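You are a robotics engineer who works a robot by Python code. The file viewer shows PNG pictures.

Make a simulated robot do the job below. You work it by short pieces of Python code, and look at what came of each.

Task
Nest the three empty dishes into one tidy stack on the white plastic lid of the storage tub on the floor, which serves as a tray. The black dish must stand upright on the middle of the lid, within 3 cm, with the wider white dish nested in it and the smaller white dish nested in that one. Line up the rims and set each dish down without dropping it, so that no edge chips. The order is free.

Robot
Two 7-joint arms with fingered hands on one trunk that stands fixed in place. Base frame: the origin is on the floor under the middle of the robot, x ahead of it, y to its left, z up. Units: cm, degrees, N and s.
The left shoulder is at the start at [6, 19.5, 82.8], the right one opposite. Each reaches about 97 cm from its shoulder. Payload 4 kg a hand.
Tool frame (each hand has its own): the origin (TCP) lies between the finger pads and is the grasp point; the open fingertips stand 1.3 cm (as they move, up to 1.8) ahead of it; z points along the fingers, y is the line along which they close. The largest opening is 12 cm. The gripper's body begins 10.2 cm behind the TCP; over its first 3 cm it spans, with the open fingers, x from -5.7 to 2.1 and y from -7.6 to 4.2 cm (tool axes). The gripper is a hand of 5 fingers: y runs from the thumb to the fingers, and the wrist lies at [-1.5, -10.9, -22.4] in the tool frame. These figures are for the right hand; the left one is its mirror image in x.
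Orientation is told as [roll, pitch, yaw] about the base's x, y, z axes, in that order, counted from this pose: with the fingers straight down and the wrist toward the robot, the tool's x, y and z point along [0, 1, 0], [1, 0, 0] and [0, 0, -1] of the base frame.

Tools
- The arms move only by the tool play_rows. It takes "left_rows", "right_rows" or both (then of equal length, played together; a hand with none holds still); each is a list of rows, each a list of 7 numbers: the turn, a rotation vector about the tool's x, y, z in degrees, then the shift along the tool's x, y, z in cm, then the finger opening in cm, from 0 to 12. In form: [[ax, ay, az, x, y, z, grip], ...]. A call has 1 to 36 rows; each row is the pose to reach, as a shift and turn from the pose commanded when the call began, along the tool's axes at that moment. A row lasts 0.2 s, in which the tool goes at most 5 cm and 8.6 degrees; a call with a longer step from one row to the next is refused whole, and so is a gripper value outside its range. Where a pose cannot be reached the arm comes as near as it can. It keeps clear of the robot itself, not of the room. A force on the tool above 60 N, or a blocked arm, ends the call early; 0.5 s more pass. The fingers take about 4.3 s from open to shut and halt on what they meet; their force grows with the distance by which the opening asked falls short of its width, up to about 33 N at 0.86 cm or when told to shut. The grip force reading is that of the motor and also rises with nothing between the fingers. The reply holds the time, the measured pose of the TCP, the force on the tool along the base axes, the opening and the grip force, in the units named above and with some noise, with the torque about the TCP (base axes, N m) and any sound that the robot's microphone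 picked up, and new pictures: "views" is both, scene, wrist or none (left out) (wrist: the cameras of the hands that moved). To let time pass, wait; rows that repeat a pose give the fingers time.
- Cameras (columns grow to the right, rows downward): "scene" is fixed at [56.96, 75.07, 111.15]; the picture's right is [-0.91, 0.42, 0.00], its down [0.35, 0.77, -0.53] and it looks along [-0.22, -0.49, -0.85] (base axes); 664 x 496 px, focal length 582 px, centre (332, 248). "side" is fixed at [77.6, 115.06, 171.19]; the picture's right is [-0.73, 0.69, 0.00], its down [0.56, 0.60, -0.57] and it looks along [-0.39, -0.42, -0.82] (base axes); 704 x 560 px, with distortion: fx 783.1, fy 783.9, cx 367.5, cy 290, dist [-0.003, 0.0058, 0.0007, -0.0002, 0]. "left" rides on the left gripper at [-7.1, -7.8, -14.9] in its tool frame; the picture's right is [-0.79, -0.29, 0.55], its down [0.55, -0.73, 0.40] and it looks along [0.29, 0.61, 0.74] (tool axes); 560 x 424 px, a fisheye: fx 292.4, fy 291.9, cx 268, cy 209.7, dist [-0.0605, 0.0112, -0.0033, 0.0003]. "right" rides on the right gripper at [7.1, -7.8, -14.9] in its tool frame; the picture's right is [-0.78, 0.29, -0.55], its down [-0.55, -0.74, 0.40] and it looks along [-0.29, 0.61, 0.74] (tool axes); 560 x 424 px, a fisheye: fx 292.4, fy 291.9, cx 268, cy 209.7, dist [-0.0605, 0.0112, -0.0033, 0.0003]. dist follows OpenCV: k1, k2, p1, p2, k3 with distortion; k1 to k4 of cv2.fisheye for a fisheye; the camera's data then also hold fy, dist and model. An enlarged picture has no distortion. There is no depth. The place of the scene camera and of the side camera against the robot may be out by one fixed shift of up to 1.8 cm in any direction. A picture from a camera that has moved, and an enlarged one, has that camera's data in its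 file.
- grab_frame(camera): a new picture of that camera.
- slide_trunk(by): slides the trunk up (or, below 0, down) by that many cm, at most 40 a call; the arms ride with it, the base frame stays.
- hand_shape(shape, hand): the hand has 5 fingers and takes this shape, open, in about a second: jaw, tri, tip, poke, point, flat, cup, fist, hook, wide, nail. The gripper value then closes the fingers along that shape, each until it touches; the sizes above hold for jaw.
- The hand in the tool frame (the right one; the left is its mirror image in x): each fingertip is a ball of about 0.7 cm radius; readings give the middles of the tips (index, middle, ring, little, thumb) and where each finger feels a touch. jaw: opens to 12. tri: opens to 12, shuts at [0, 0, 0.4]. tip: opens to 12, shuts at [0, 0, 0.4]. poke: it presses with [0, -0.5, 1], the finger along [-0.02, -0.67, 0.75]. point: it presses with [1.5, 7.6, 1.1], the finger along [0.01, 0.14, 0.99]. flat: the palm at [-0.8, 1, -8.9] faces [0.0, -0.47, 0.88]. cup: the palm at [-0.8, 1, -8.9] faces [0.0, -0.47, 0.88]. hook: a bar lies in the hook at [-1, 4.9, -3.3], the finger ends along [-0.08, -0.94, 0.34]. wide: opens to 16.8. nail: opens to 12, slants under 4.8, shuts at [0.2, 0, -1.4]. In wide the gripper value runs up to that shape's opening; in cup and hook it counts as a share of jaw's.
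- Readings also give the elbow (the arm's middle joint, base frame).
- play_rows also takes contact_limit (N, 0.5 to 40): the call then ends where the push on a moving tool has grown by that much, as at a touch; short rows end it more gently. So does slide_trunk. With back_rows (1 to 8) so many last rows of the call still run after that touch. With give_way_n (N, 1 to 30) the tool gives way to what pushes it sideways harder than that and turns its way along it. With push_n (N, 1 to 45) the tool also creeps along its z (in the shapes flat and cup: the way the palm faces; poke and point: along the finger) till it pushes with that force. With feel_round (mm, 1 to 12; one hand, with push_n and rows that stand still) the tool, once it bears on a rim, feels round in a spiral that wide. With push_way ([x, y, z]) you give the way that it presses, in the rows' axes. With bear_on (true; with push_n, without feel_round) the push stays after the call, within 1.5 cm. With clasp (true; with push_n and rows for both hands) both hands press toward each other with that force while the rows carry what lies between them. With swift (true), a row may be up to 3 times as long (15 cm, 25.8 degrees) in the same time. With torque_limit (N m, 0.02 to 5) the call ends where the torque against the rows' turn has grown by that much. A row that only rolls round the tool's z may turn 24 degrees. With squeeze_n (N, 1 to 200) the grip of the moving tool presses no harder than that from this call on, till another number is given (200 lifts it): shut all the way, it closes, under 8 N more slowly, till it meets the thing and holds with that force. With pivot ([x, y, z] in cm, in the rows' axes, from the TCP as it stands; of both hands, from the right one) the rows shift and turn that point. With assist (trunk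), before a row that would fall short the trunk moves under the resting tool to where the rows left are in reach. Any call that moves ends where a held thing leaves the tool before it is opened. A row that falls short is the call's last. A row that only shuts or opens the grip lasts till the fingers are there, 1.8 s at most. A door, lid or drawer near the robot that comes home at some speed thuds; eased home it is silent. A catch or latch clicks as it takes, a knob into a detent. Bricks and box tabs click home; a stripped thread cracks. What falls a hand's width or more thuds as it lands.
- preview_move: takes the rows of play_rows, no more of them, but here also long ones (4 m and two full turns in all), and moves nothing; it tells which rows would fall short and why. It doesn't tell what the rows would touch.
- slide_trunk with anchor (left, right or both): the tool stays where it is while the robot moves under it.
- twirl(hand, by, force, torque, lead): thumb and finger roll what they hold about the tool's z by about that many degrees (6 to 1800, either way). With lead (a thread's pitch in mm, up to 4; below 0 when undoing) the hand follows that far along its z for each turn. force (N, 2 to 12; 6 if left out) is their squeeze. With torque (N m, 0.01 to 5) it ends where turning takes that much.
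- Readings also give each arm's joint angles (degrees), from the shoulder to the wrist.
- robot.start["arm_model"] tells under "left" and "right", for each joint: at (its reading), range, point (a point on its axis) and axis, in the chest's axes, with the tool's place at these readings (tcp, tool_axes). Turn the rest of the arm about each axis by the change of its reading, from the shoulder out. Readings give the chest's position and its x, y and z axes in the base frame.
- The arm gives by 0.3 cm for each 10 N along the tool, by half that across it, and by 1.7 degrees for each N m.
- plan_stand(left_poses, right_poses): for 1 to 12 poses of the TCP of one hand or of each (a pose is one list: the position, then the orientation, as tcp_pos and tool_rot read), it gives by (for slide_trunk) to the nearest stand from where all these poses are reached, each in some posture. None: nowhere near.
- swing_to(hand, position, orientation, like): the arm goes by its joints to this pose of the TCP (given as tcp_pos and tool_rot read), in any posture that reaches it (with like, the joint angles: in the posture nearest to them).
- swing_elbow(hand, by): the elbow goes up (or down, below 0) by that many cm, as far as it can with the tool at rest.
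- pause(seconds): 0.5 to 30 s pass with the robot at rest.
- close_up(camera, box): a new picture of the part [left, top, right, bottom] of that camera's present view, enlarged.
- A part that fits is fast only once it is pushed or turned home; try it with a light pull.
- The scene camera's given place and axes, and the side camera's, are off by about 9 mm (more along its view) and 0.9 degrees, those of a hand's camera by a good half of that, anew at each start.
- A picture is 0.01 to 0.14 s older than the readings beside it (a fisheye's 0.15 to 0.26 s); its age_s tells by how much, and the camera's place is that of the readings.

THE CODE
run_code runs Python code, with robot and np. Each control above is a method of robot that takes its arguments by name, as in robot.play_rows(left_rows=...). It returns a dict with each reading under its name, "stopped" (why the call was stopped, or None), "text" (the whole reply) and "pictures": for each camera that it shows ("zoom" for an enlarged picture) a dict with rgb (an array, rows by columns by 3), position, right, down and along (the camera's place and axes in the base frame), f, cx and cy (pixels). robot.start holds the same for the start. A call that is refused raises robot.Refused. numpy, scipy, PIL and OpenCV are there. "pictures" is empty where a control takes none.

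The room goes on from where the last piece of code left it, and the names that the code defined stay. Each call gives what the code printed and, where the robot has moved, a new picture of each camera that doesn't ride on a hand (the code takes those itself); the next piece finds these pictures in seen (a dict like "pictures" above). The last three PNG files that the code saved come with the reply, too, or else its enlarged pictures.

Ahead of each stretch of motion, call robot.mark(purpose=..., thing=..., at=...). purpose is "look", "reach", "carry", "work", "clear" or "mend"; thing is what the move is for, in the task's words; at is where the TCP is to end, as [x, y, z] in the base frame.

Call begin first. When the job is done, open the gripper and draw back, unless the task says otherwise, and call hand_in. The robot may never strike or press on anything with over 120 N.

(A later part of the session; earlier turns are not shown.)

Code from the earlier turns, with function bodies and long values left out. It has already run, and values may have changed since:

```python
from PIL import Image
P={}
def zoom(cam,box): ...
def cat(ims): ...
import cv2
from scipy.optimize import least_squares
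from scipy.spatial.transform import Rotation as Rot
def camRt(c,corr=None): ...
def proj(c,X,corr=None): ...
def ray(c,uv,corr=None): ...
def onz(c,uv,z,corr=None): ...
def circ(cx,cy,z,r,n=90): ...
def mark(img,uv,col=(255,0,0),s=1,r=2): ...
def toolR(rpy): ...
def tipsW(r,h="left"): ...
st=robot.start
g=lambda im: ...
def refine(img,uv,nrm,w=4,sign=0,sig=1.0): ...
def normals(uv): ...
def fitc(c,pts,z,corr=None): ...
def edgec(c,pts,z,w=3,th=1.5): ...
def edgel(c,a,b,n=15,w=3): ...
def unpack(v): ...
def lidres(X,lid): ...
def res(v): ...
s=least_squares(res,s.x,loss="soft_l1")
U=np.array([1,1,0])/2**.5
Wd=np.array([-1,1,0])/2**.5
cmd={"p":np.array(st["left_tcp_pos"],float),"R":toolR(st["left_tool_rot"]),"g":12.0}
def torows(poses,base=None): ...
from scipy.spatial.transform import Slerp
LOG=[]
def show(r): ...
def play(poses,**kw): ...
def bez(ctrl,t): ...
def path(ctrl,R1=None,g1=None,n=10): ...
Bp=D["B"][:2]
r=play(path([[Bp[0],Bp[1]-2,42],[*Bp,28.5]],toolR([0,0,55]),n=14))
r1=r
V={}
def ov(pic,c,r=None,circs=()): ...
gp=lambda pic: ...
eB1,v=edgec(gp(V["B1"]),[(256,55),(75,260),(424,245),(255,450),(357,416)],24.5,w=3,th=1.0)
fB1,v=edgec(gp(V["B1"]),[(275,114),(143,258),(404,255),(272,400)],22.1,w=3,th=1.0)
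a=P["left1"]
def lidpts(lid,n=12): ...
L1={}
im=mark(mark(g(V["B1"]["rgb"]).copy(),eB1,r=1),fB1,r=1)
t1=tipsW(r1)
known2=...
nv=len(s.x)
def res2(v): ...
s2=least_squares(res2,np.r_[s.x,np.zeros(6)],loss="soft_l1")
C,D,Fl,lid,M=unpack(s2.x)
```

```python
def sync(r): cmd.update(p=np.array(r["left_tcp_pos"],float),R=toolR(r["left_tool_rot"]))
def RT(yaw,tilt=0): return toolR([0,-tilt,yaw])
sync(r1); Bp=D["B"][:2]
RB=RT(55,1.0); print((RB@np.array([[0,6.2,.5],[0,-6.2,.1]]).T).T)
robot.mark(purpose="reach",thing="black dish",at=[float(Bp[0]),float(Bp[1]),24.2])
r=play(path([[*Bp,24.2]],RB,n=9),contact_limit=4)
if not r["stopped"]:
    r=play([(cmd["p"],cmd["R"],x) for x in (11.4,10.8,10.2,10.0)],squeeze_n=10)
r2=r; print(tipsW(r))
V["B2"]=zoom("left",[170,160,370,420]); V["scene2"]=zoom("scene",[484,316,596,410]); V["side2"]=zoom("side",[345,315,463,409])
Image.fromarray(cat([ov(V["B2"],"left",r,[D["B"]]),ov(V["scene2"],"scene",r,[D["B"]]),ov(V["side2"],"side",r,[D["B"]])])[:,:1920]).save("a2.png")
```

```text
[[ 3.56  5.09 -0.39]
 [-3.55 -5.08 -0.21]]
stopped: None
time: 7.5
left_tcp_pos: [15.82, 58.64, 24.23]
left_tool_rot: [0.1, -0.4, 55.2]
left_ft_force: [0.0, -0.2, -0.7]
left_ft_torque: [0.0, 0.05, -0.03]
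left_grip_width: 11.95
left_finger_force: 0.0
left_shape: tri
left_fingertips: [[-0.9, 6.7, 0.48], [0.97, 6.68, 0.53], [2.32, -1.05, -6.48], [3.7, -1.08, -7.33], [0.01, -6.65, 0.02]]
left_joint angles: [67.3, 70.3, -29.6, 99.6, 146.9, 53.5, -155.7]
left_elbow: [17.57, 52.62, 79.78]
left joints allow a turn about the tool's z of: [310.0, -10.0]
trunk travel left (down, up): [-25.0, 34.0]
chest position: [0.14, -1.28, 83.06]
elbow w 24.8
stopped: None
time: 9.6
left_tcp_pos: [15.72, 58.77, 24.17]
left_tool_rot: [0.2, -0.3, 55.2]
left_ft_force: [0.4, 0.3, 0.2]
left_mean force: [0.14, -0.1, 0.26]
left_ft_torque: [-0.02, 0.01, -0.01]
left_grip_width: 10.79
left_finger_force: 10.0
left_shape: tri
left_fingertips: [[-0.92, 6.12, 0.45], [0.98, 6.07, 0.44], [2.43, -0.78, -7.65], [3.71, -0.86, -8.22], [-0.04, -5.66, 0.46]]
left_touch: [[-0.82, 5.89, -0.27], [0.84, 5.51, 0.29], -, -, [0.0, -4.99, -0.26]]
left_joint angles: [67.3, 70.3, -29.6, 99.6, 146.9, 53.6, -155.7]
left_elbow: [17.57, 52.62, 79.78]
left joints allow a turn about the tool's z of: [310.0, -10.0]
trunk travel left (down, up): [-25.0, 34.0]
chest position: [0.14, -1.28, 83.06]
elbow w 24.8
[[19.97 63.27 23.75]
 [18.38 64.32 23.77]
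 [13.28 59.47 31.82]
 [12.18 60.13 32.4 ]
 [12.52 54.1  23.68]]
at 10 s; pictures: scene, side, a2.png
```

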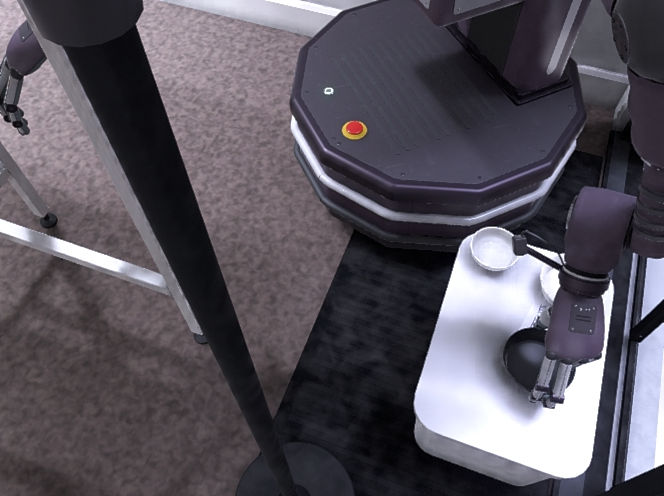

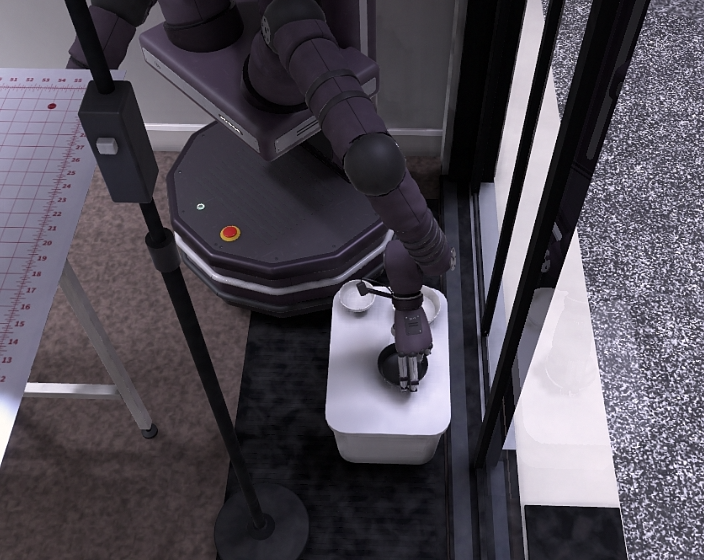

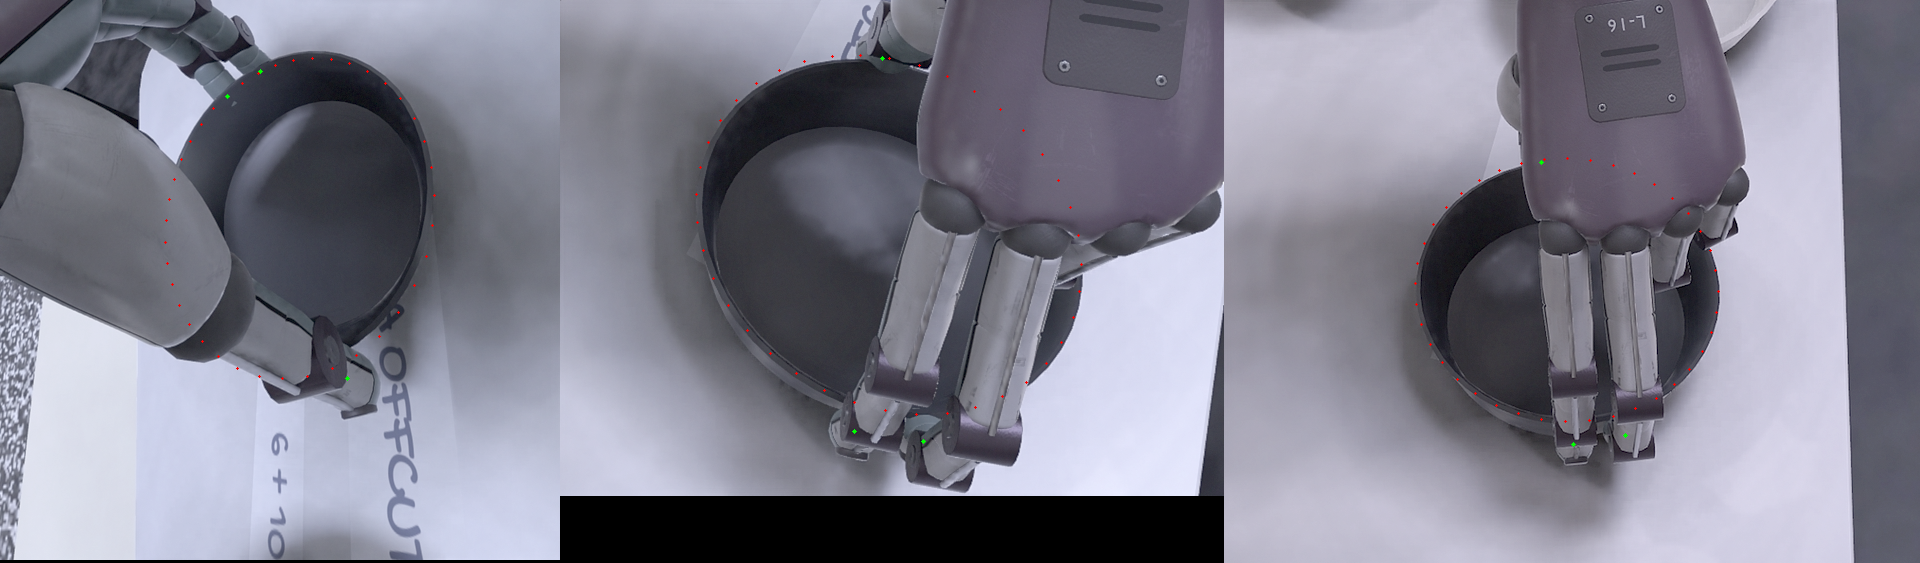

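```python
p0=cmd["p"].copy(); delta=np.array([lid[0]-15.92,lid[1]-59.05,0]); pe=p0+delta
robot.mark(purpose="carry",thing="black dish",at=[float(x) for x in pe])
r=play(path([p0+[0,0,2.2],pe+[0,0,2.0],pe+[0,0,0.6]],n=10))
k=zoom("left",[170,160,370,420]); k2=zoom("scene",[484,286,596,380])
Image.fromarray(cat([g(k["rgb"]),g(k2["rgb"])])).save("a2.png")
if not r["stopped"] and r["left_grip_width"]>10.3:
    q=cmd["p"].copy()
    r=play([(q-[0,0,d],cmd["R"],cmd["g"]) for d in np.arange(0.1,0.91,0.1)],contact_limit=2.5)
r3=r
```

```text
stopped: None
time: 12.1
left_tcp_pos: [15.22, 53.9, 24.82]
left_tool_rot: [0.1, -0.4, 55.2]
left_ft_force: [0.2, 0.4, -1.3]
left_ft_torque: [0.03, 0.01, 0.01]
left_grip_width: 10.79
left_finger_force: 9.9
left_shape: tri
left_fingertips: [[-0.92, 6.12, 0.45], [0.98, 6.07, 0.44], [2.42, -0.62, -7.89], [3.77, -0.73, -8.42], [-0.04, -5.66, 0.46]]
left_touch: [[-0.83, 5.92, -0.26], [0.93, 5.49, 0.31], -, -, [0.05, -4.96, -0.3]]
left_joint angles: [66.3, 70.7, -29.6, 107.8, 150.8, 60.5, -160.8]
left_elbow: [18.25, 52.46, 79.98]
left joints allow a turn about the tool's z of: [110.0, -10.0]
trunk travel left (down, up): [-25.0, 34.0]
chest position: [0.14, -1.28, 83.11]
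elbow w 24.2
stopped: stopped in row 9 (left hand): the force on the tool changed by as much as was asked; the commanded pose now lies on the row's line, as far along as the tool got
time: 14.6
left_tcp_pos: [15.23, 54.05, 24.27]
left_tool_rot: [0.2, -0.3, 55.2]
left_ft_force: [0.0, 0.4, 0.2]
left_ft_torque: [-0.06, 0.0, 0.04]
left_grip_width: 10.76
left_finger_force: 9.9
left_shape: tri
left_fingertips: [[-0.92, 6.12, 0.45], [0.98, 6.07, 0.44], [2.42, -0.62, -7.89], [3.77, -0.73, -8.42], [-0.04, -5.66, 0.46]]
left_touch: [[-0.88, 5.89, -0.26], [0.82, 5.48, 0.35], -, -, [0.02, -5.04, -0.39]]
left_joint angles: [66.3, 71.6, -29.6, 106.7, 151.0, 60.2, -160.5]
left_elbow: [18.09, 52.43, 79.43]
left joints allow a turn about the tool's z of: [110.0, -10.0]
trunk travel left (down, up): [-25.1, 33.9]
chest position: [0.14, -1.29, 83.1]
stopped in row 9 (left hand): the force on the tool changed by as much as was asked; the commanded pose now lies on the row's line, as far along as the tool got
elbow w 24.3
at 15 s; pictures: scene, side, a2.png
```

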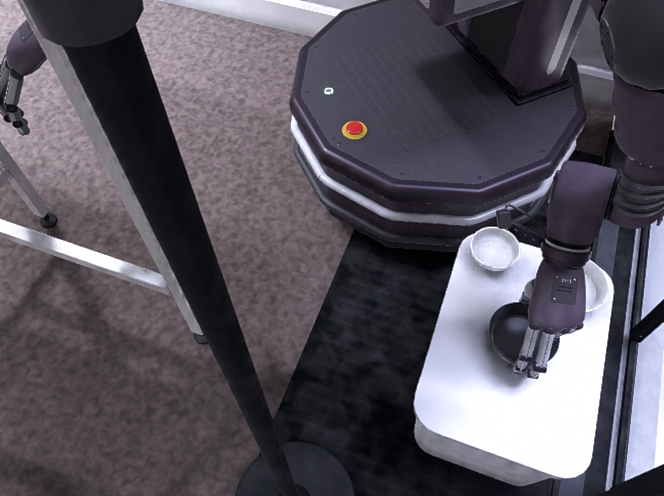

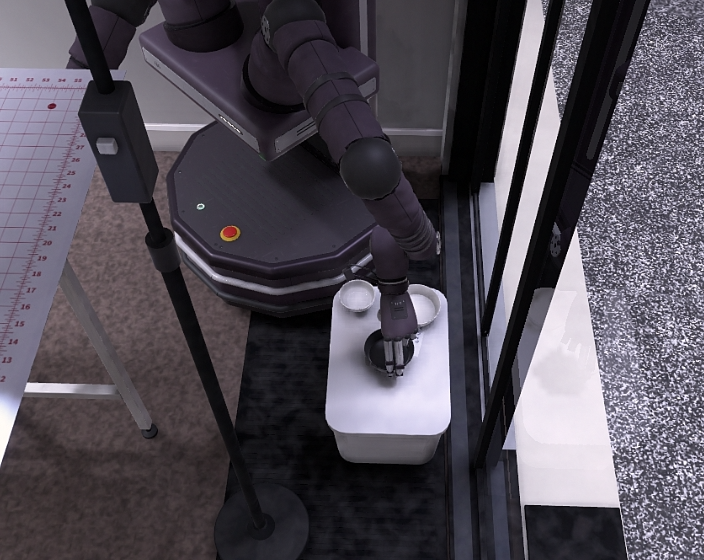

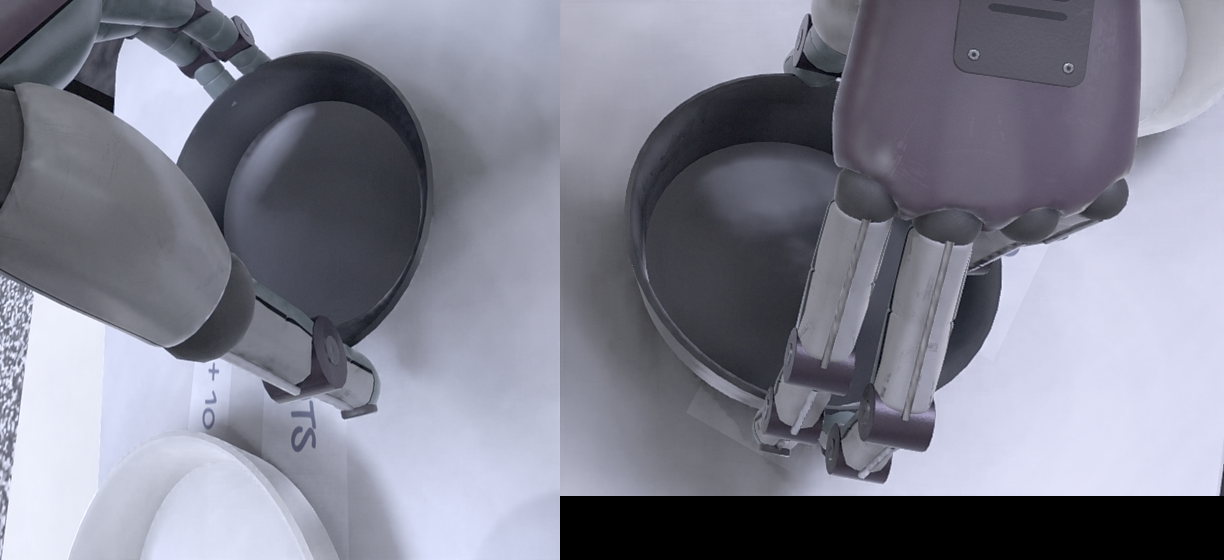

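```python
RW=RT(54,0); yt=RW[:,1]
pW=np.r_[D["W"][:2],24.68]-0.15*yt
p0=cmd["p"].copy()
print(robot.preview_move(left_rows=torows([(p0+[0,0,4],RW,12),(pW+[0,0,4],RW,12),(pW,RW,12)]))["text"])
robot.mark(purpose="clear",thing="black dish",at=[float(x) for x in p0])
r=play([(p0,cmd["R"],x) for x in (11.3,12,12)])
if r["left_grip_width"]>11.7:
    sync(r); p0=cmd["p"].copy()
    robot.mark(purpose="reach",thing="wider white dish",at=[float(x) for x in pW])
    ps=path([p0+[0,0,3],p0+[0,0,6.5],pW+[0,0,5.5],pW+[0,0,4],pW+[0,0,2.2]],RW,n=14)
    print(np.array([p[0] for p in ps]))
    r=play(ps); r4=r
    V["W1"]=zoom("left",[200,170,400,400]); V["scene3"]=zoom("scene",[470,240,630,380]); V["side3"]=zoom("side",[345,275,463,385])
    Image.fromarray(cat([ov(V["W1"],"left",r,[D["W"]]),ov(V["scene3"],"scene",r,[D["W"],[*lid[:2],24.37,5.5]])])).save("a2.png")
```

```text
every row is in reach
left fingertips at the last pose, as now bent (base frame): [[7.0, 54.3, 23.9], [5.5, 55.2, 23.9], [0.3, 50.7, 32.3], [-1.0, 51.4, 32.8], [-0.7, 45.2, 23.8]]
stopped: None
time: 16.7
left_tcp_pos: [15.19, 53.92, 24.1]
left_tool_rot: [0.2, -0.4, 55.2]
left_ft_force: [-0.8, 0.0, -0.7]
left_mean force: [0.0, 0.13, 0.14]
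left_ft_torque: [0.03, -0.02, 0.02]
left_grip_width: 11.39
left_finger_force: 0.1
left_shape: tri
left_fingertips: [[-0.91, 6.75, 0.46], [0.86, 6.76, 0.52], [2.41, -0.91, -6.59], [3.7, -1.13, -7.38], [-0.03, -6.71, 0.05]]
left_joint angles: [66.3, 71.7, -29.6, 106.7, 151.1, 60.4, -160.6]
left_elbow: [18.02, 52.59, 79.04]
left joints allow a turn about the tool's z of: [110.0, -10.0]
trunk travel left (down, up): [-25.1, 33.9]
chest position: [0.14, -1.29, 83.11]
elbow w 24.4
at 17 s; pictures: scene, side
```

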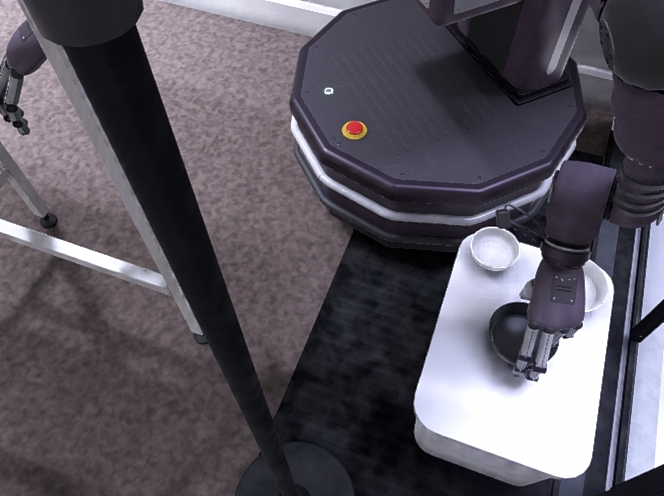

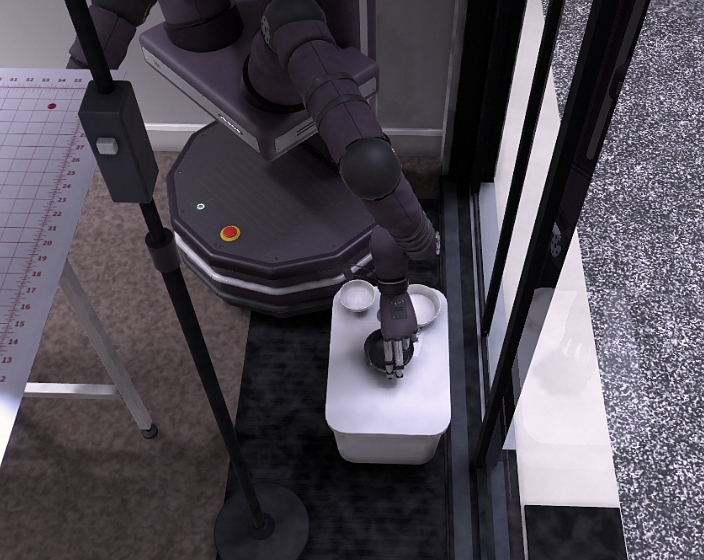

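```python
am=st["arm_model"]["left"]
def fk(q,chest=(0.14,-1.29,83.1)):
    R=np.eye(3);t=np.zeros(3);pts=[];axs=[]
    for i in range(7):
        p=R@np.array(am["point"][i])+t;a=R@np.array(am["axis"][i]);pts.append(p);axs.append(a)
        Q=Rot.from_rotvec(a/np.linalg.norm(a)*np.radians(q[i]-am["at"][i])).as_matrix();R=Q@R;t=Q@(t-p)+p
    A=np.array(st["chest axes"]).T
    return np.array(pts)@A.T+chest,np.array(axs)@A.T,A@(R@np.array(am["tcp"])+t)+chest,A@R@np.array(am["tool_axes"]).T
for rr,uv in ((st,(490,149)),(r,(438,243))):
    pts,axs,tcp,_=fk(rr["left_joint angles"]); print(tcp,pts[3:],pts[3:]@Wd,axs[5])
    ts=np.arange(-10,10,.1); e=np.linalg.norm(proj(P["side"],pts[5]+ts[:,None]*axs[5],C["side"])-uv,axis=1); X=pts[5]+ts[e.argmin()]*axs[5]; print("disc",ts[e.argmin()],e.min(),X,X@Wd)
sync(r); p0=cmd["p"].copy()
ps=path([p0+[0,0,3],p0+[0,0,5],p0+[0,0,6],pW+[0,0,5],pW+[0,0,4],pW+[0,0,2.2]],RW,n=14)
print(np.array([p[0] for p in ps]))
```

```text
[ 6.71 51.11 52.72] [[  3.29  43.62 108.59]
 [  1.28  50.82  99.29]
 [ -4.15  52.91  75.06]
 [  0.06  52.84  69.48]] [28.52 35.04 40.35 37.32] [-0.36 -0.89 -0.26]
disc -7.6000000000000085 2.001515471825939 [-1.38 59.7  77.06] 43.18885273986449
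[15.32 54.28 23.15] [[18.22 52.5  79.25]
 [14.26 54.48 68.16]
 [ 7.77 46.36 45.52]
 [10.21 49.79 39.93]] [24.24 28.44 27.29 27.99] [ 0.62 -0.76 -0.19]
disc -9.700000000000001 5.314780422316779 [ 1.74 53.72 47.39] 36.76017078352583
[[15.19 53.92 24.36]
 [15.19 53.92 25.05]
 [15.16 53.91 26.02]
 [14.98 53.85 27.07]
 [14.39 53.66 28.05]
 [13.05 53.24 28.79]
 [10.87 52.54 29.21]
 [ 8.18 51.69 29.28]
 [ 5.64 50.88 29.03]
 [ 3.84 50.3  28.56]
 [ 2.94 50.02 27.99]
 [ 2.67 49.93 27.44]
 [ 2.63 49.92 27.03]
 [ 2.63 49.92 26.88]]
at 17 s; pictures: none, as the robot has not moved
```

```python
for z in (44,47,50):
    a_,b_=onz(P["side"],[(441,243),(552,238)],z,C["side"]); print(z,a_@Wd,b_@Wd,(b_-a_)@Wd/2)
gap=(b_-a_)@Wd/2-(pW-p0)@Wd; print("gap at W",gap)
if gap>2.5:
    robot.mark(purpose="reach",thing="wider white dish",at=[float(x) for x in pW])
    r=play(ps); r4=r
    V["W1"]=zoom("left",[200,170,400,400]); V["scene3"]=zoom("scene",[470,240,630,380]); V["side3"]=zoom("side",[345,275,463,385])
    Image.fromarray(cat([ov(V["W1"],"left",r,[D["W"]]),ov(V["scene3"],"scene",r,[D["W"],[*lid[:2],24.37,5.5]])])).save("a2.png")
```

```text
44 37.655311198094935 60.93679552964506 11.64074216577506
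47 37.3821275772347 60.11931590491506 11.368594163840182
50 37.10894395637446 59.30183628018505 11.096446161905295
gap at W 5.04489883367421
stopped: None
time: 20.2
left_tcp_pos: [2.67, 50.02, 26.77]
left_tool_rot: [0.1, -0.2, 53.8]
left_ft_force: [0.4, 0.4, -0.1]
left_ft_torque: [0.02, 0.01, 0.02]
left_grip_width: 11.39
left_finger_force: 0.0
left_shape: tri
left_fingertips: [[-0.91, 6.75, 0.46], [0.86, 6.76, 0.52], [2.41, -0.91, -6.59], [3.7, -1.13, -7.38], [-0.03, -6.71, 0.05]]
left_joint angles: [77.2, 73.3, -37.1, 110.8, 139.2, 73.9, -161.3]
left_elbow: [11.45, 54.23, 78.05]
left joints allow a turn about the tool's z of: [80.0, -40.0]
trunk travel left (down, up): [-25.1, 33.9]
chest position: [0.19, -1.22, 83.04]
elbow w 30.3
at 20 s; pictures: scene, side, a2.png
```

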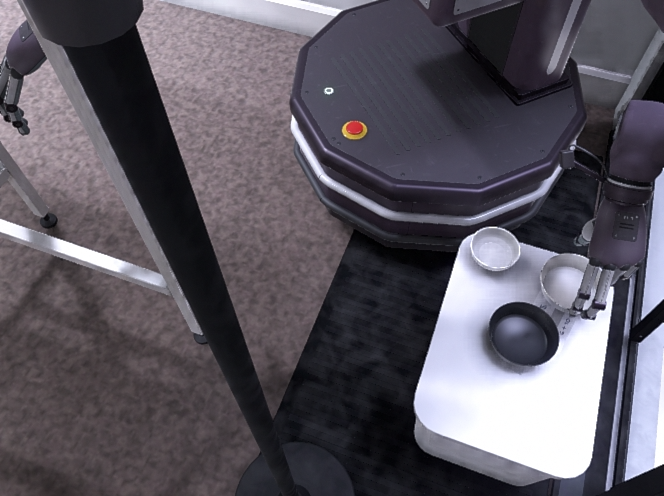

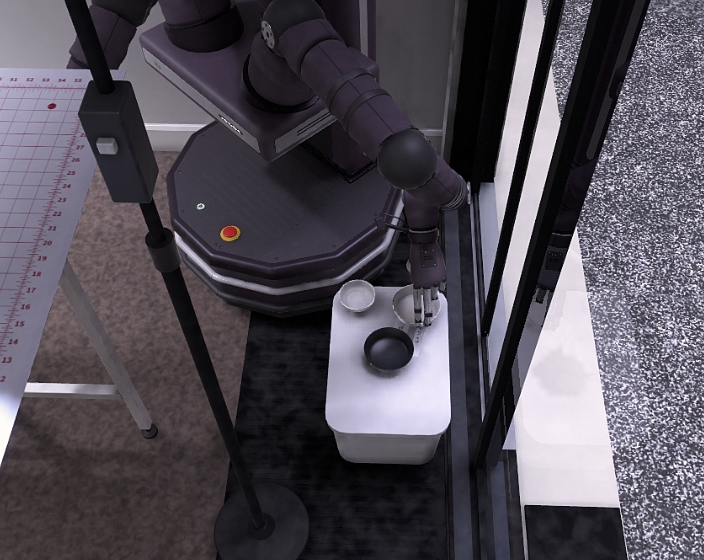

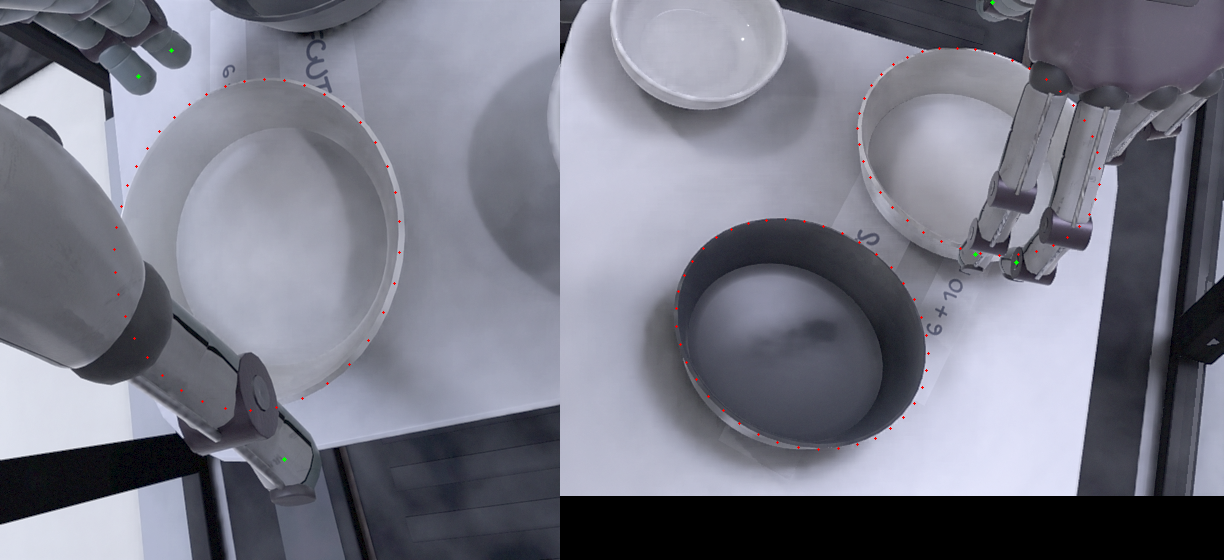

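```python
def measure(pic,cam,c0,w=8,th=1.2,n=90):
    v=np.array([c0[0],c0[1],c0[3]],float); im=g(pic["rgb"])
    for ww in (w,3):
        uv=proj(pic,circ(v[0],v[1],c0[2],v[2],n),C[cam]); e,sg=refine(im,uv,normals(uv),ww); e=e[sg>th]
        X=onz(pic,e,c0[2],C[cam])[:,:2]
        s_=least_squares(lambda u:np.linalg.norm(X-u[:2],axis=1)-u[2],v,loss="cauchy",f_scale=0.04); v=s_.x
    return v,int((np.abs(s_.fun)<0.05).sum())
a=zoom("scene",[468,292,580,376]); b=zoom("side",[330,303,448,397]); out=[]
for pic,cam in ((a,"scene"),(b,"side")):
    for c0 in ([*lid[:2],D["B"][2],5.49],[*lid[:2],*Fl["B"]]):
        m=measure(pic,cam,c0); print(cam,m); out.append(m[0][:2])
Bn=np.mean(out,0); print("B now",Bn)
mW=measure(V["W1"],"left",[*D["W"][:2],*Fl["W"]]); print("W",mW,measure(V["W1"],"left",D["W"]))
Wn=(mW[0][:2]+D["W"][:2])/2
assert np.linalg.norm(Wn-D["W"][:2])<0.25
sync(r4); pW=np.r_[Wn,24.68]-0.15*yt
robot.mark(purpose="reach",thing="wider white dish",at=[float(x) for x in pW])
r=play(path([pW],RW,n=6),contact_limit=4)
if not r["stopped"]:
    r=play([(cmd["p"],cmd["R"],x) for x in (11.4,10.8,10.2,9.8)],squeeze_n=10)
r5=r; print(tipsW(r))
V["W2"]=zoom("left",[170,160,370,420]); V["scene4"]=zoom("scene",[520,240,632,330])
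Image.fromarray(cat([ov(V["W2"],"left",r,[D["W"]]),ov(V["scene4"],"scene",r,[D["W"]])])).save("a2.png")
```

```text
scene (array([15.52, 54.15,  5.5 ]), 85)
scene (array([15.49, 54.14,  4.35]), 76)
side (array([15.51, 54.14,  5.5 ]), 86)
side (array([15.5 , 54.14,  4.36]), 66)
B now [15.5  54.14]
W (array([ 2.82, 49.95,  4.34]), 72) (array([ 2.73, 49.97,  5.46]), 42)
stopped: None
time: 24.2
left_tcp_pos: [2.67, 49.82, 24.72]
left_tool_rot: [-0.3, -0.3, 53.9]
left_ft_force: [0.4, -0.7, 0.5]
left_ft_torque: [0.01, -0.01, -0.02]
left_grip_width: 11.39
left_finger_force: 0.1
left_shape: tri
left_fingertips: [[-0.91, 6.75, 0.46], [0.86, 6.76, 0.52], [2.41, -0.91, -6.59], [3.7, -1.13, -7.38], [-0.03, -6.71, 0.05]]
left_joint angles: [78.0, 76.4, -36.2, 107.7, 140.3, 73.8, -161.0]
left_elbow: [10.89, 53.71, 75.82]
left joints allow a turn about the tool's z of: [80.0, -30.0]
trunk travel left (down, up): [-25.1, 33.9]
chest position: [0.19, -1.22, 83.04]
elbow w 30.3
stopped: None
time: 26.0
left_tcp_pos: [2.76, 49.83, 24.65]
left_tool_rot: [-0.3, -0.3, 53.9]
left_ft_force: [-0.4, 0.5, 1.6]
left_mean force: [0.15, -0.03, 0.36]
left_ft_torque: [-0.04, 0.02, -0.05]
left_grip_width: 10.66
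left_finger_force: 9.7
left_shape: tri
left_fingertips: [[-0.92, 6.0, 0.53], [0.89, 6.07, 0.52], [2.32, -0.88, -7.62], [3.72, -0.74, -8.22], [0.01, -5.82, 0.51]]
left_touch: [[-0.8, 5.56, 0.15], [0.75, 5.61, 0.27], -, -, [-0.14, -5.16, 0.13]]
left_joint angles: [78.0, 76.4, -36.1, 107.6, 140.4, 73.6, -161.0]
left_elbow: [11.24, 53.91, 75.84]
left joints allow a turn about the tool's z of: [80.0, -30.0]
trunk travel left (down, up): [-25.1, 33.9]
chest position: [0.19, -1.22, 83.04]
elbow w 30.2
[[ 7.04 54.14 24.16]
 [ 5.62 55.26 24.16]
 [ 0.31 50.48 32.25]
 [-0.74 51.41 32.85]
 [-0.67 45.13 24.11]]
at 26 s; pictures: scene, side, a2.png
```

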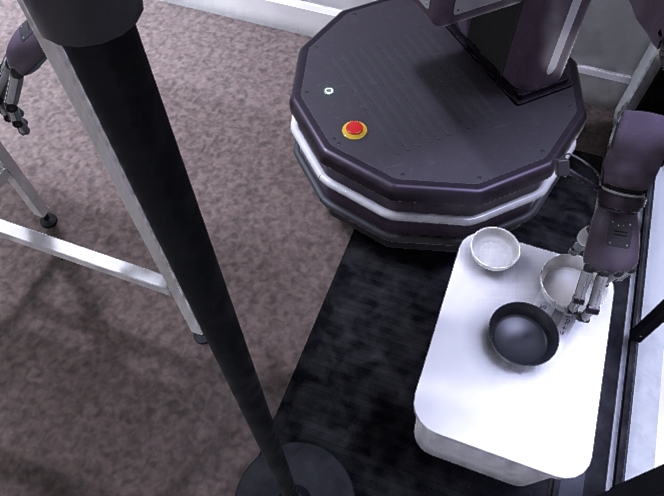

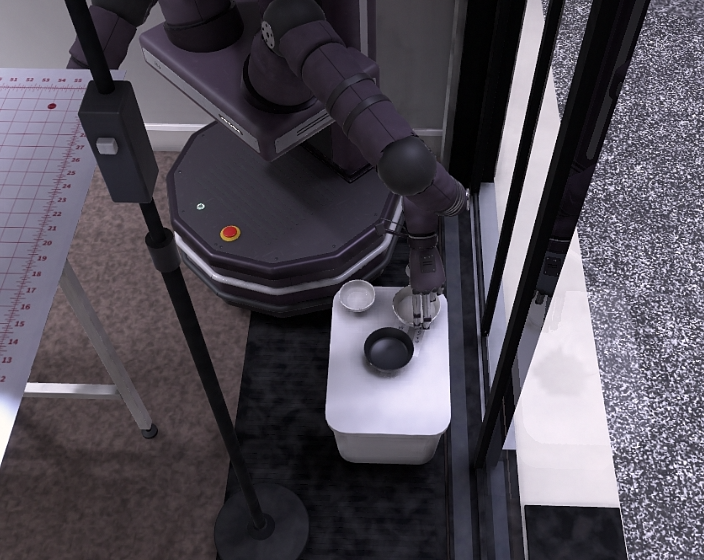

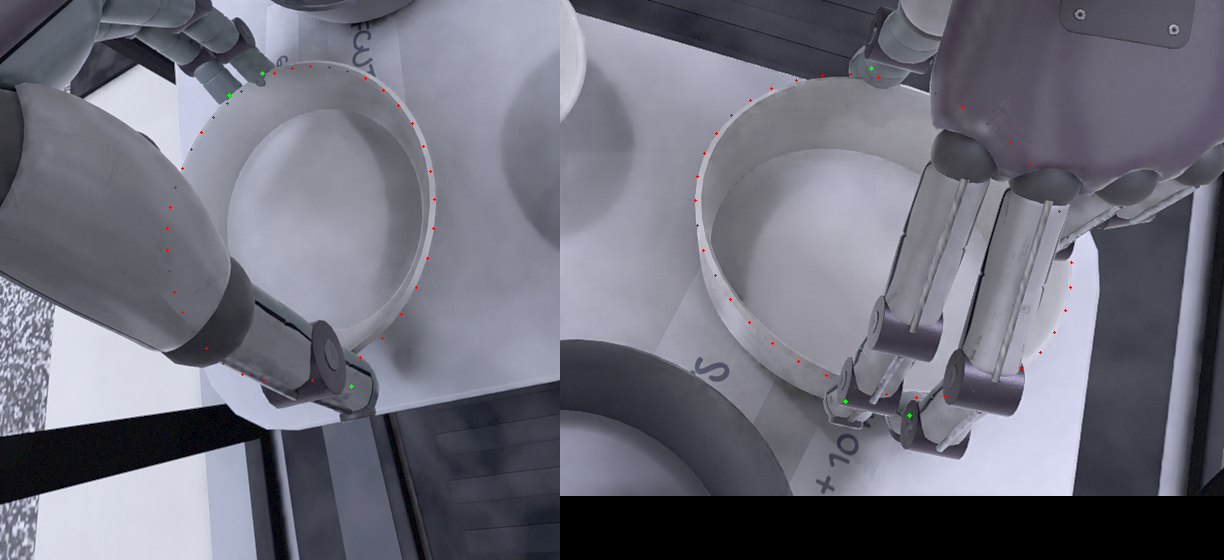

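```python
m=measure(V["scene4"],"scene",[*D["W"][:2],*Fl["W"]]); m2=measure(V["scene4"],"scene",D["W"]); print(m,m2)
Wc=(m[0][:2]+m2[0][:2])/2
p0=cmd["p"].copy(); pe=p0+np.r_[Bn-Wc,0]
ps=path([p0+[0,0,3],p0+[0,0,5],p0+[0,0,6.5],pe+[0,0,6.5],pe+[0,0,5.5],pe+[0,0,3.0]],n=16)
print(np.array([p[0]-p0 for p in ps]))
robot.mark(purpose="carry",thing="wider white dish",at=[float(x) for x in pe+[0,0,0.6]])
r=play(ps); r6=r
V["W3"]=zoom("left",[170,160,400,420]); V["scene5"]=zoom("scene",[472,284,584,374]); V["side5"]=zoom("side",[330,296,448,390])
Wh=[*Bn,D["W"][2]+r["left_tcp_pos"][2]-24.65,5.5]; Bc=[*Bn,24.37,5.5]
Image.fromarray(cat([ov(V["W3"],"left",r,[Wh,Bc]),ov(V["scene5"],"scene",r,[Wh,Bc]),ov(V["side5"],"side",r,[Wh,Bc])])[:,:1900]).save("a2.png")
```

```text
(array([ 2.8 , 50.08,  4.31]), 49) (array([ 2.66, 50.03,  5.36]), 58)
[[ 0.    0.    0.2 ]
 [ 0.    0.    0.75]
 [ 0.01  0.    1.54]
 [ 0.09  0.03  2.47]
 [ 0.37  0.12  3.44]
 [ 1.08  0.34  4.34]
 [ 2.41  0.77  5.07]
 [ 4.39  1.41  5.57]
 [ 6.77  2.17  5.78]
 [ 9.11  2.92  5.7 ]
 [10.96  3.51  5.36]
 [12.1   3.87  4.82]
 [12.61  4.04  4.2 ]
 [12.75  4.08  3.6 ]
 [12.77  4.09  3.17]
 [12.77  4.09  3.  ]]
stopped: None
time: 29.8
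left_tcp_pos: [15.49, 53.86, 27.77]
left_tool_rot: [-0.3, -0.3, 53.9]
left_ft_force: [0.2, -0.1, -0.5]
left_ft_torque: [0.0, 0.01, 0.0]
left_grip_width: 10.73
left_finger_force: 10.1
left_shape: tri
left_fingertips: [[-0.92, 6.0, 0.53], [0.89, 6.07, 0.52], [2.35, -0.63, -7.81], [3.76, -0.72, -8.45], [0.01, -5.82, 0.51]]
left_touch: [[-0.8, 5.6, 0.21], [0.82, 5.6, 0.35], -, -, [-0.12, -5.24, 0.23]]
left_joint angles: [64.2, 66.4, -31.8, 111.7, 147.6, 60.7, -159.3]
left_elbow: [18.87, 52.35, 82.77]
left joints allow a turn about the tool's z of: [110.0, -10.0]
trunk travel left (down, up): [-25.1, 33.9]
chest position: [0.22, -1.21, 83.05]
elbow w 23.7
at 30 s; pictures: scene, side, a2.png
```

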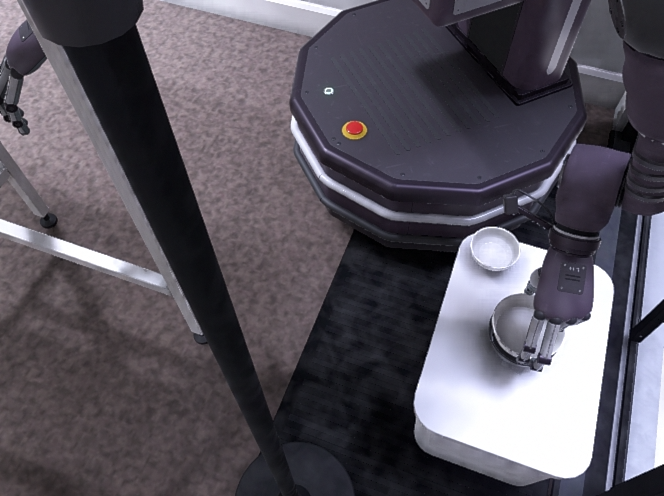

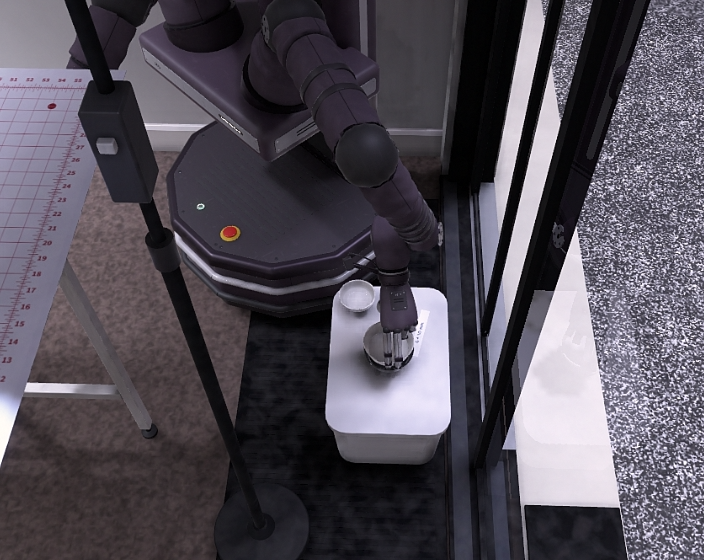

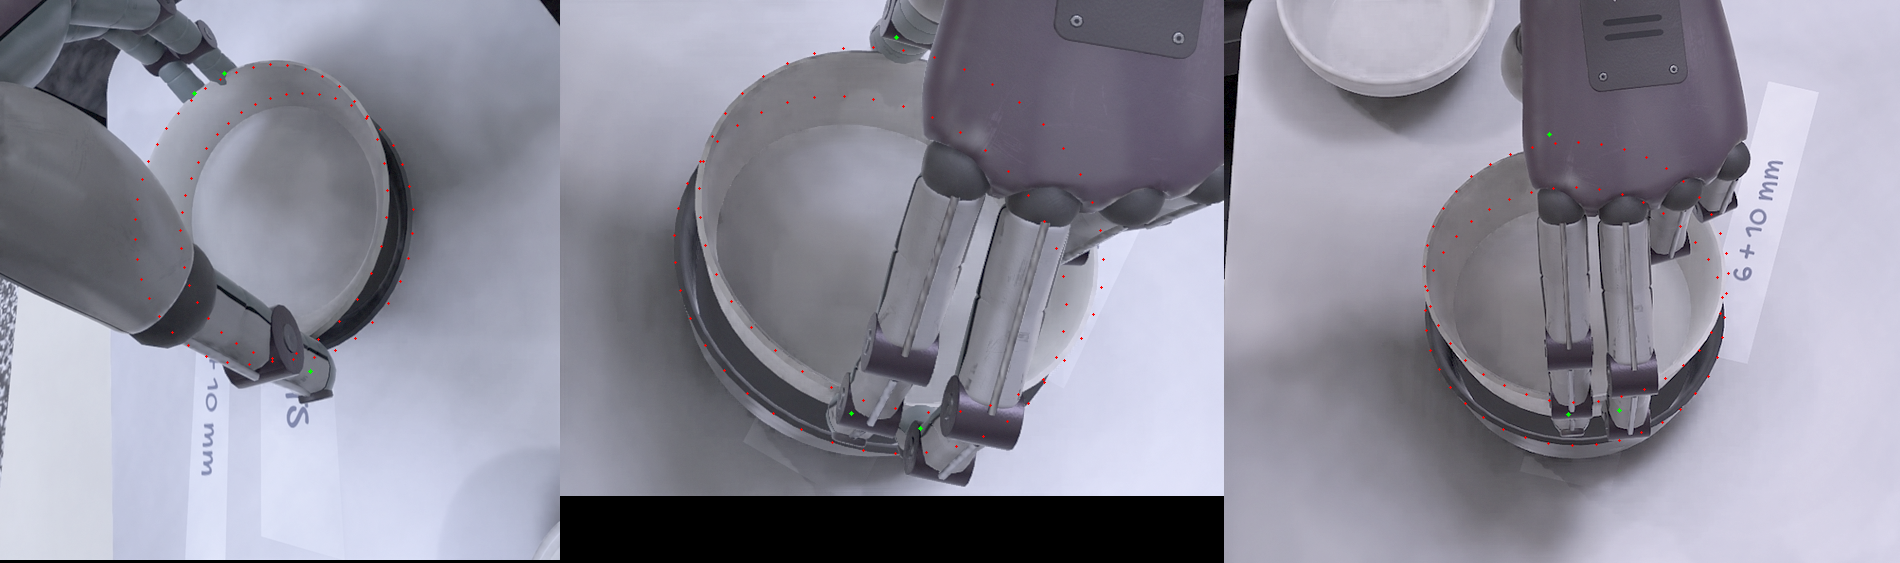

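```python
q=cmd["p"]+0.08*Wd
ds=[0.25,0.65,1.05,1.4,1.7,1.9]+list(np.arange(2.0,2.91,0.1))
r=play([(q-[0,0,d],cmd["R"],cmd["g"]) for d in ds],contact_limit=3); r7=r
V["W4"]=zoom("left",[170,160,400,420]); V["scene6"]=zoom("scene",[472,284,584,374]); V["side6"]=zoom("side",[330,296,448,390])
Image.fromarray(cat([g(V[k]["rgb"]) for k in ("W4","scene6","side6")])[:,:1900]).save("a2.png")
```

```text
stopped: stopped in row 10 (left hand): the force on the tool changed by as much as was asked; the commanded pose now lies on the row's line, as far along as the tool got
time: 32.2
left_tcp_pos: [15.37, 53.85, 25.87]
left_tool_rot: [-0.3, -0.3, 53.9]
left_ft_force: [-0.3, 0.0, -0.7]
left_ft_torque: [-0.04, -0.03, 0.02]
left_grip_width: 10.5
left_finger_force: 10.4
left_shape: tri
left_fingertips: [[-0.94, 5.93, 0.47], [0.93, 6.0, 0.47], [2.35, -0.63, -7.81], [3.76, -0.72, -8.45], [0.06, -5.86, 0.29]]
left_touch: [[-0.74, 5.55, 0.19], [0.74, 5.63, 0.27], -, -, [-0.07, -5.16, 0.1]]
left_joint angles: [65.4, 69.6, -30.8, 108.5, 148.7, 60.6, -159.6]
left_elbow: [18.41, 52.6, 80.58]
left joints allow a turn about the tool's z of: [110.0, -10.0]
trunk travel left (down, up): [-25.2, 33.8]
chest position: [0.22, -1.35, 83.32]
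stopped in row 10 (left hand): the force on the tool changed by as much as was asked; the commanded pose now lies on the row's line, as far along as the tool got
elbow w 24.2
at 32 s; pictures: scene, side, a2.png
```

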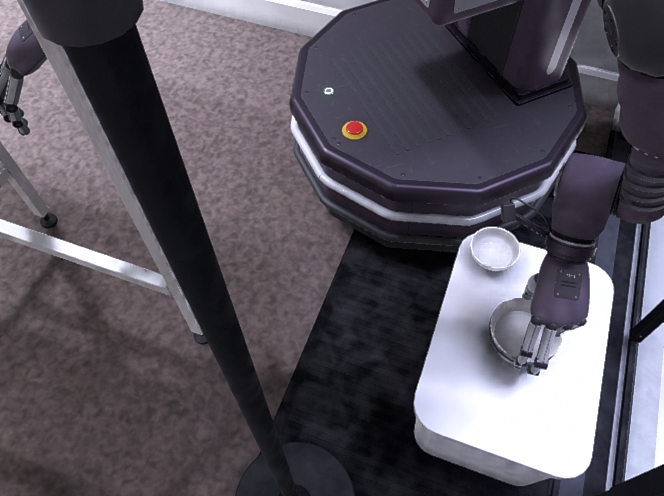

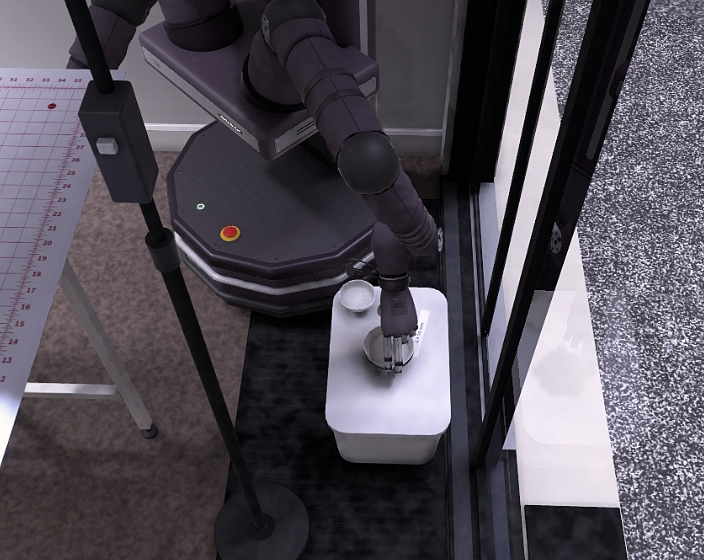

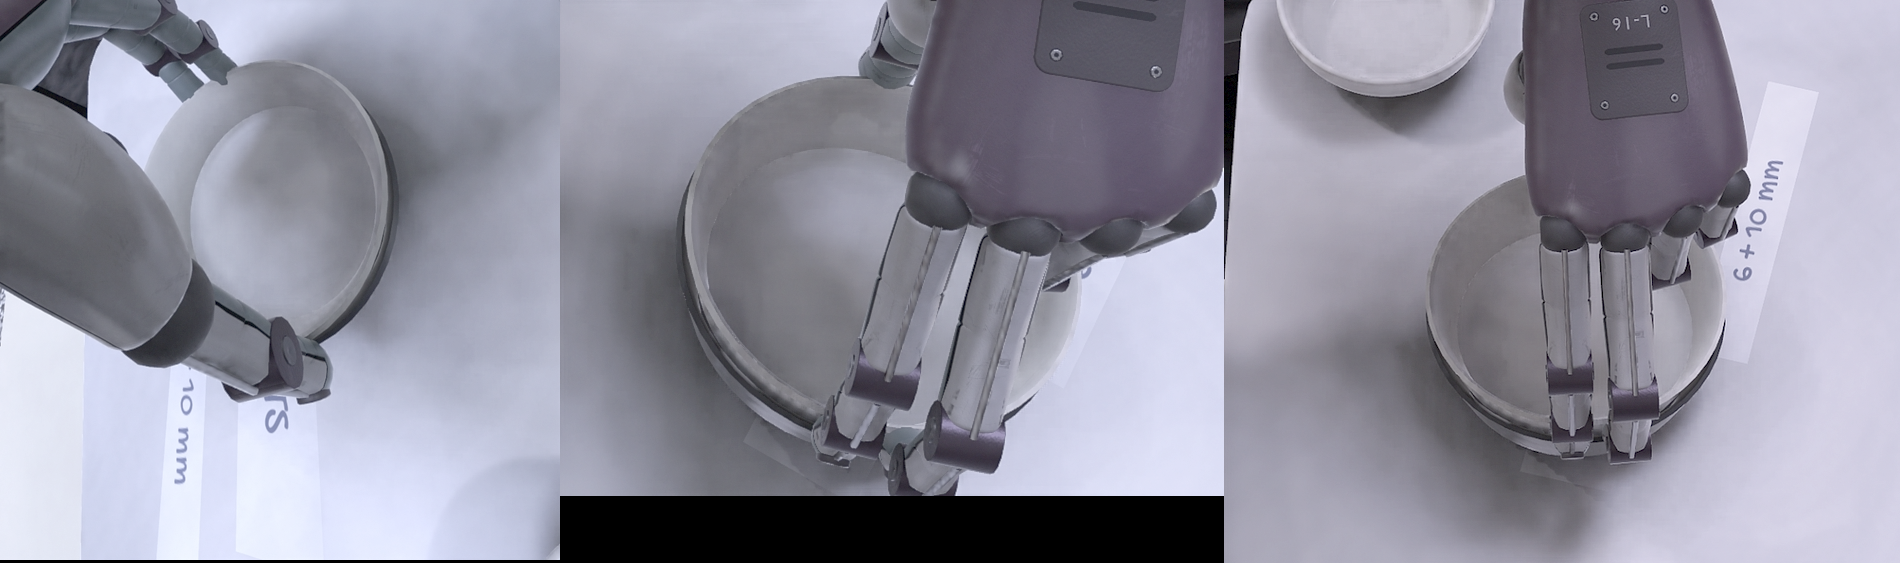

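```python
r=play([(cmd["p"],cmd["R"],cmd["g"])]*5,push_n=2); r8=r
V["scene7"]=zoom("scene",[472,284,584,374]); V["side7"]=zoom("side",[330,296,448,390]);V["W5"]=zoom("left",[170,160,400,420])
Image.fromarray(cat([g(V[k]["rgb"]) for k in ("W5","scene7","side7")])[:,:1900]).save("a2.png")
```

```text
stopped: None
time: 33.5
left_tcp_pos: [15.42, 53.84, 25.86]
left_tool_rot: [-0.3, -0.3, 53.8]
left_ft_force: [-0.9, 0.0, 1.7]
left_mean force: [-0.28, 0.2, 1.61]
left_ft_torque: [-0.03, 0.02, 0.02]
left_grip_width: 10.56
left_finger_force: 10.0
left_shape: tri
left_fingertips: [[-0.94, 5.93, 0.47], [0.93, 6.0, 0.47], [2.35, -0.63, -7.81], [3.76, -0.72, -8.45], [0.02, -5.79, 0.4]]
left_touch: [[-0.88, 5.52, 0.19], [0.78, 5.55, 0.28], -, -, [-0.15, -5.26, 0.07]]
left_joint angles: [65.3, 69.6, -30.8, 108.4, 148.7, 60.5, -159.6]
left_elbow: [18.64, 52.52, 80.7]
left joints allow a turn about the tool's z of: [110.0, -10.0]
trunk travel left (down, up): [-25.2, 33.8]
chest position: [0.22, -1.36, 83.33]
elbow w 24.0
at 34 s; pictures: scene, side, a2.png
```

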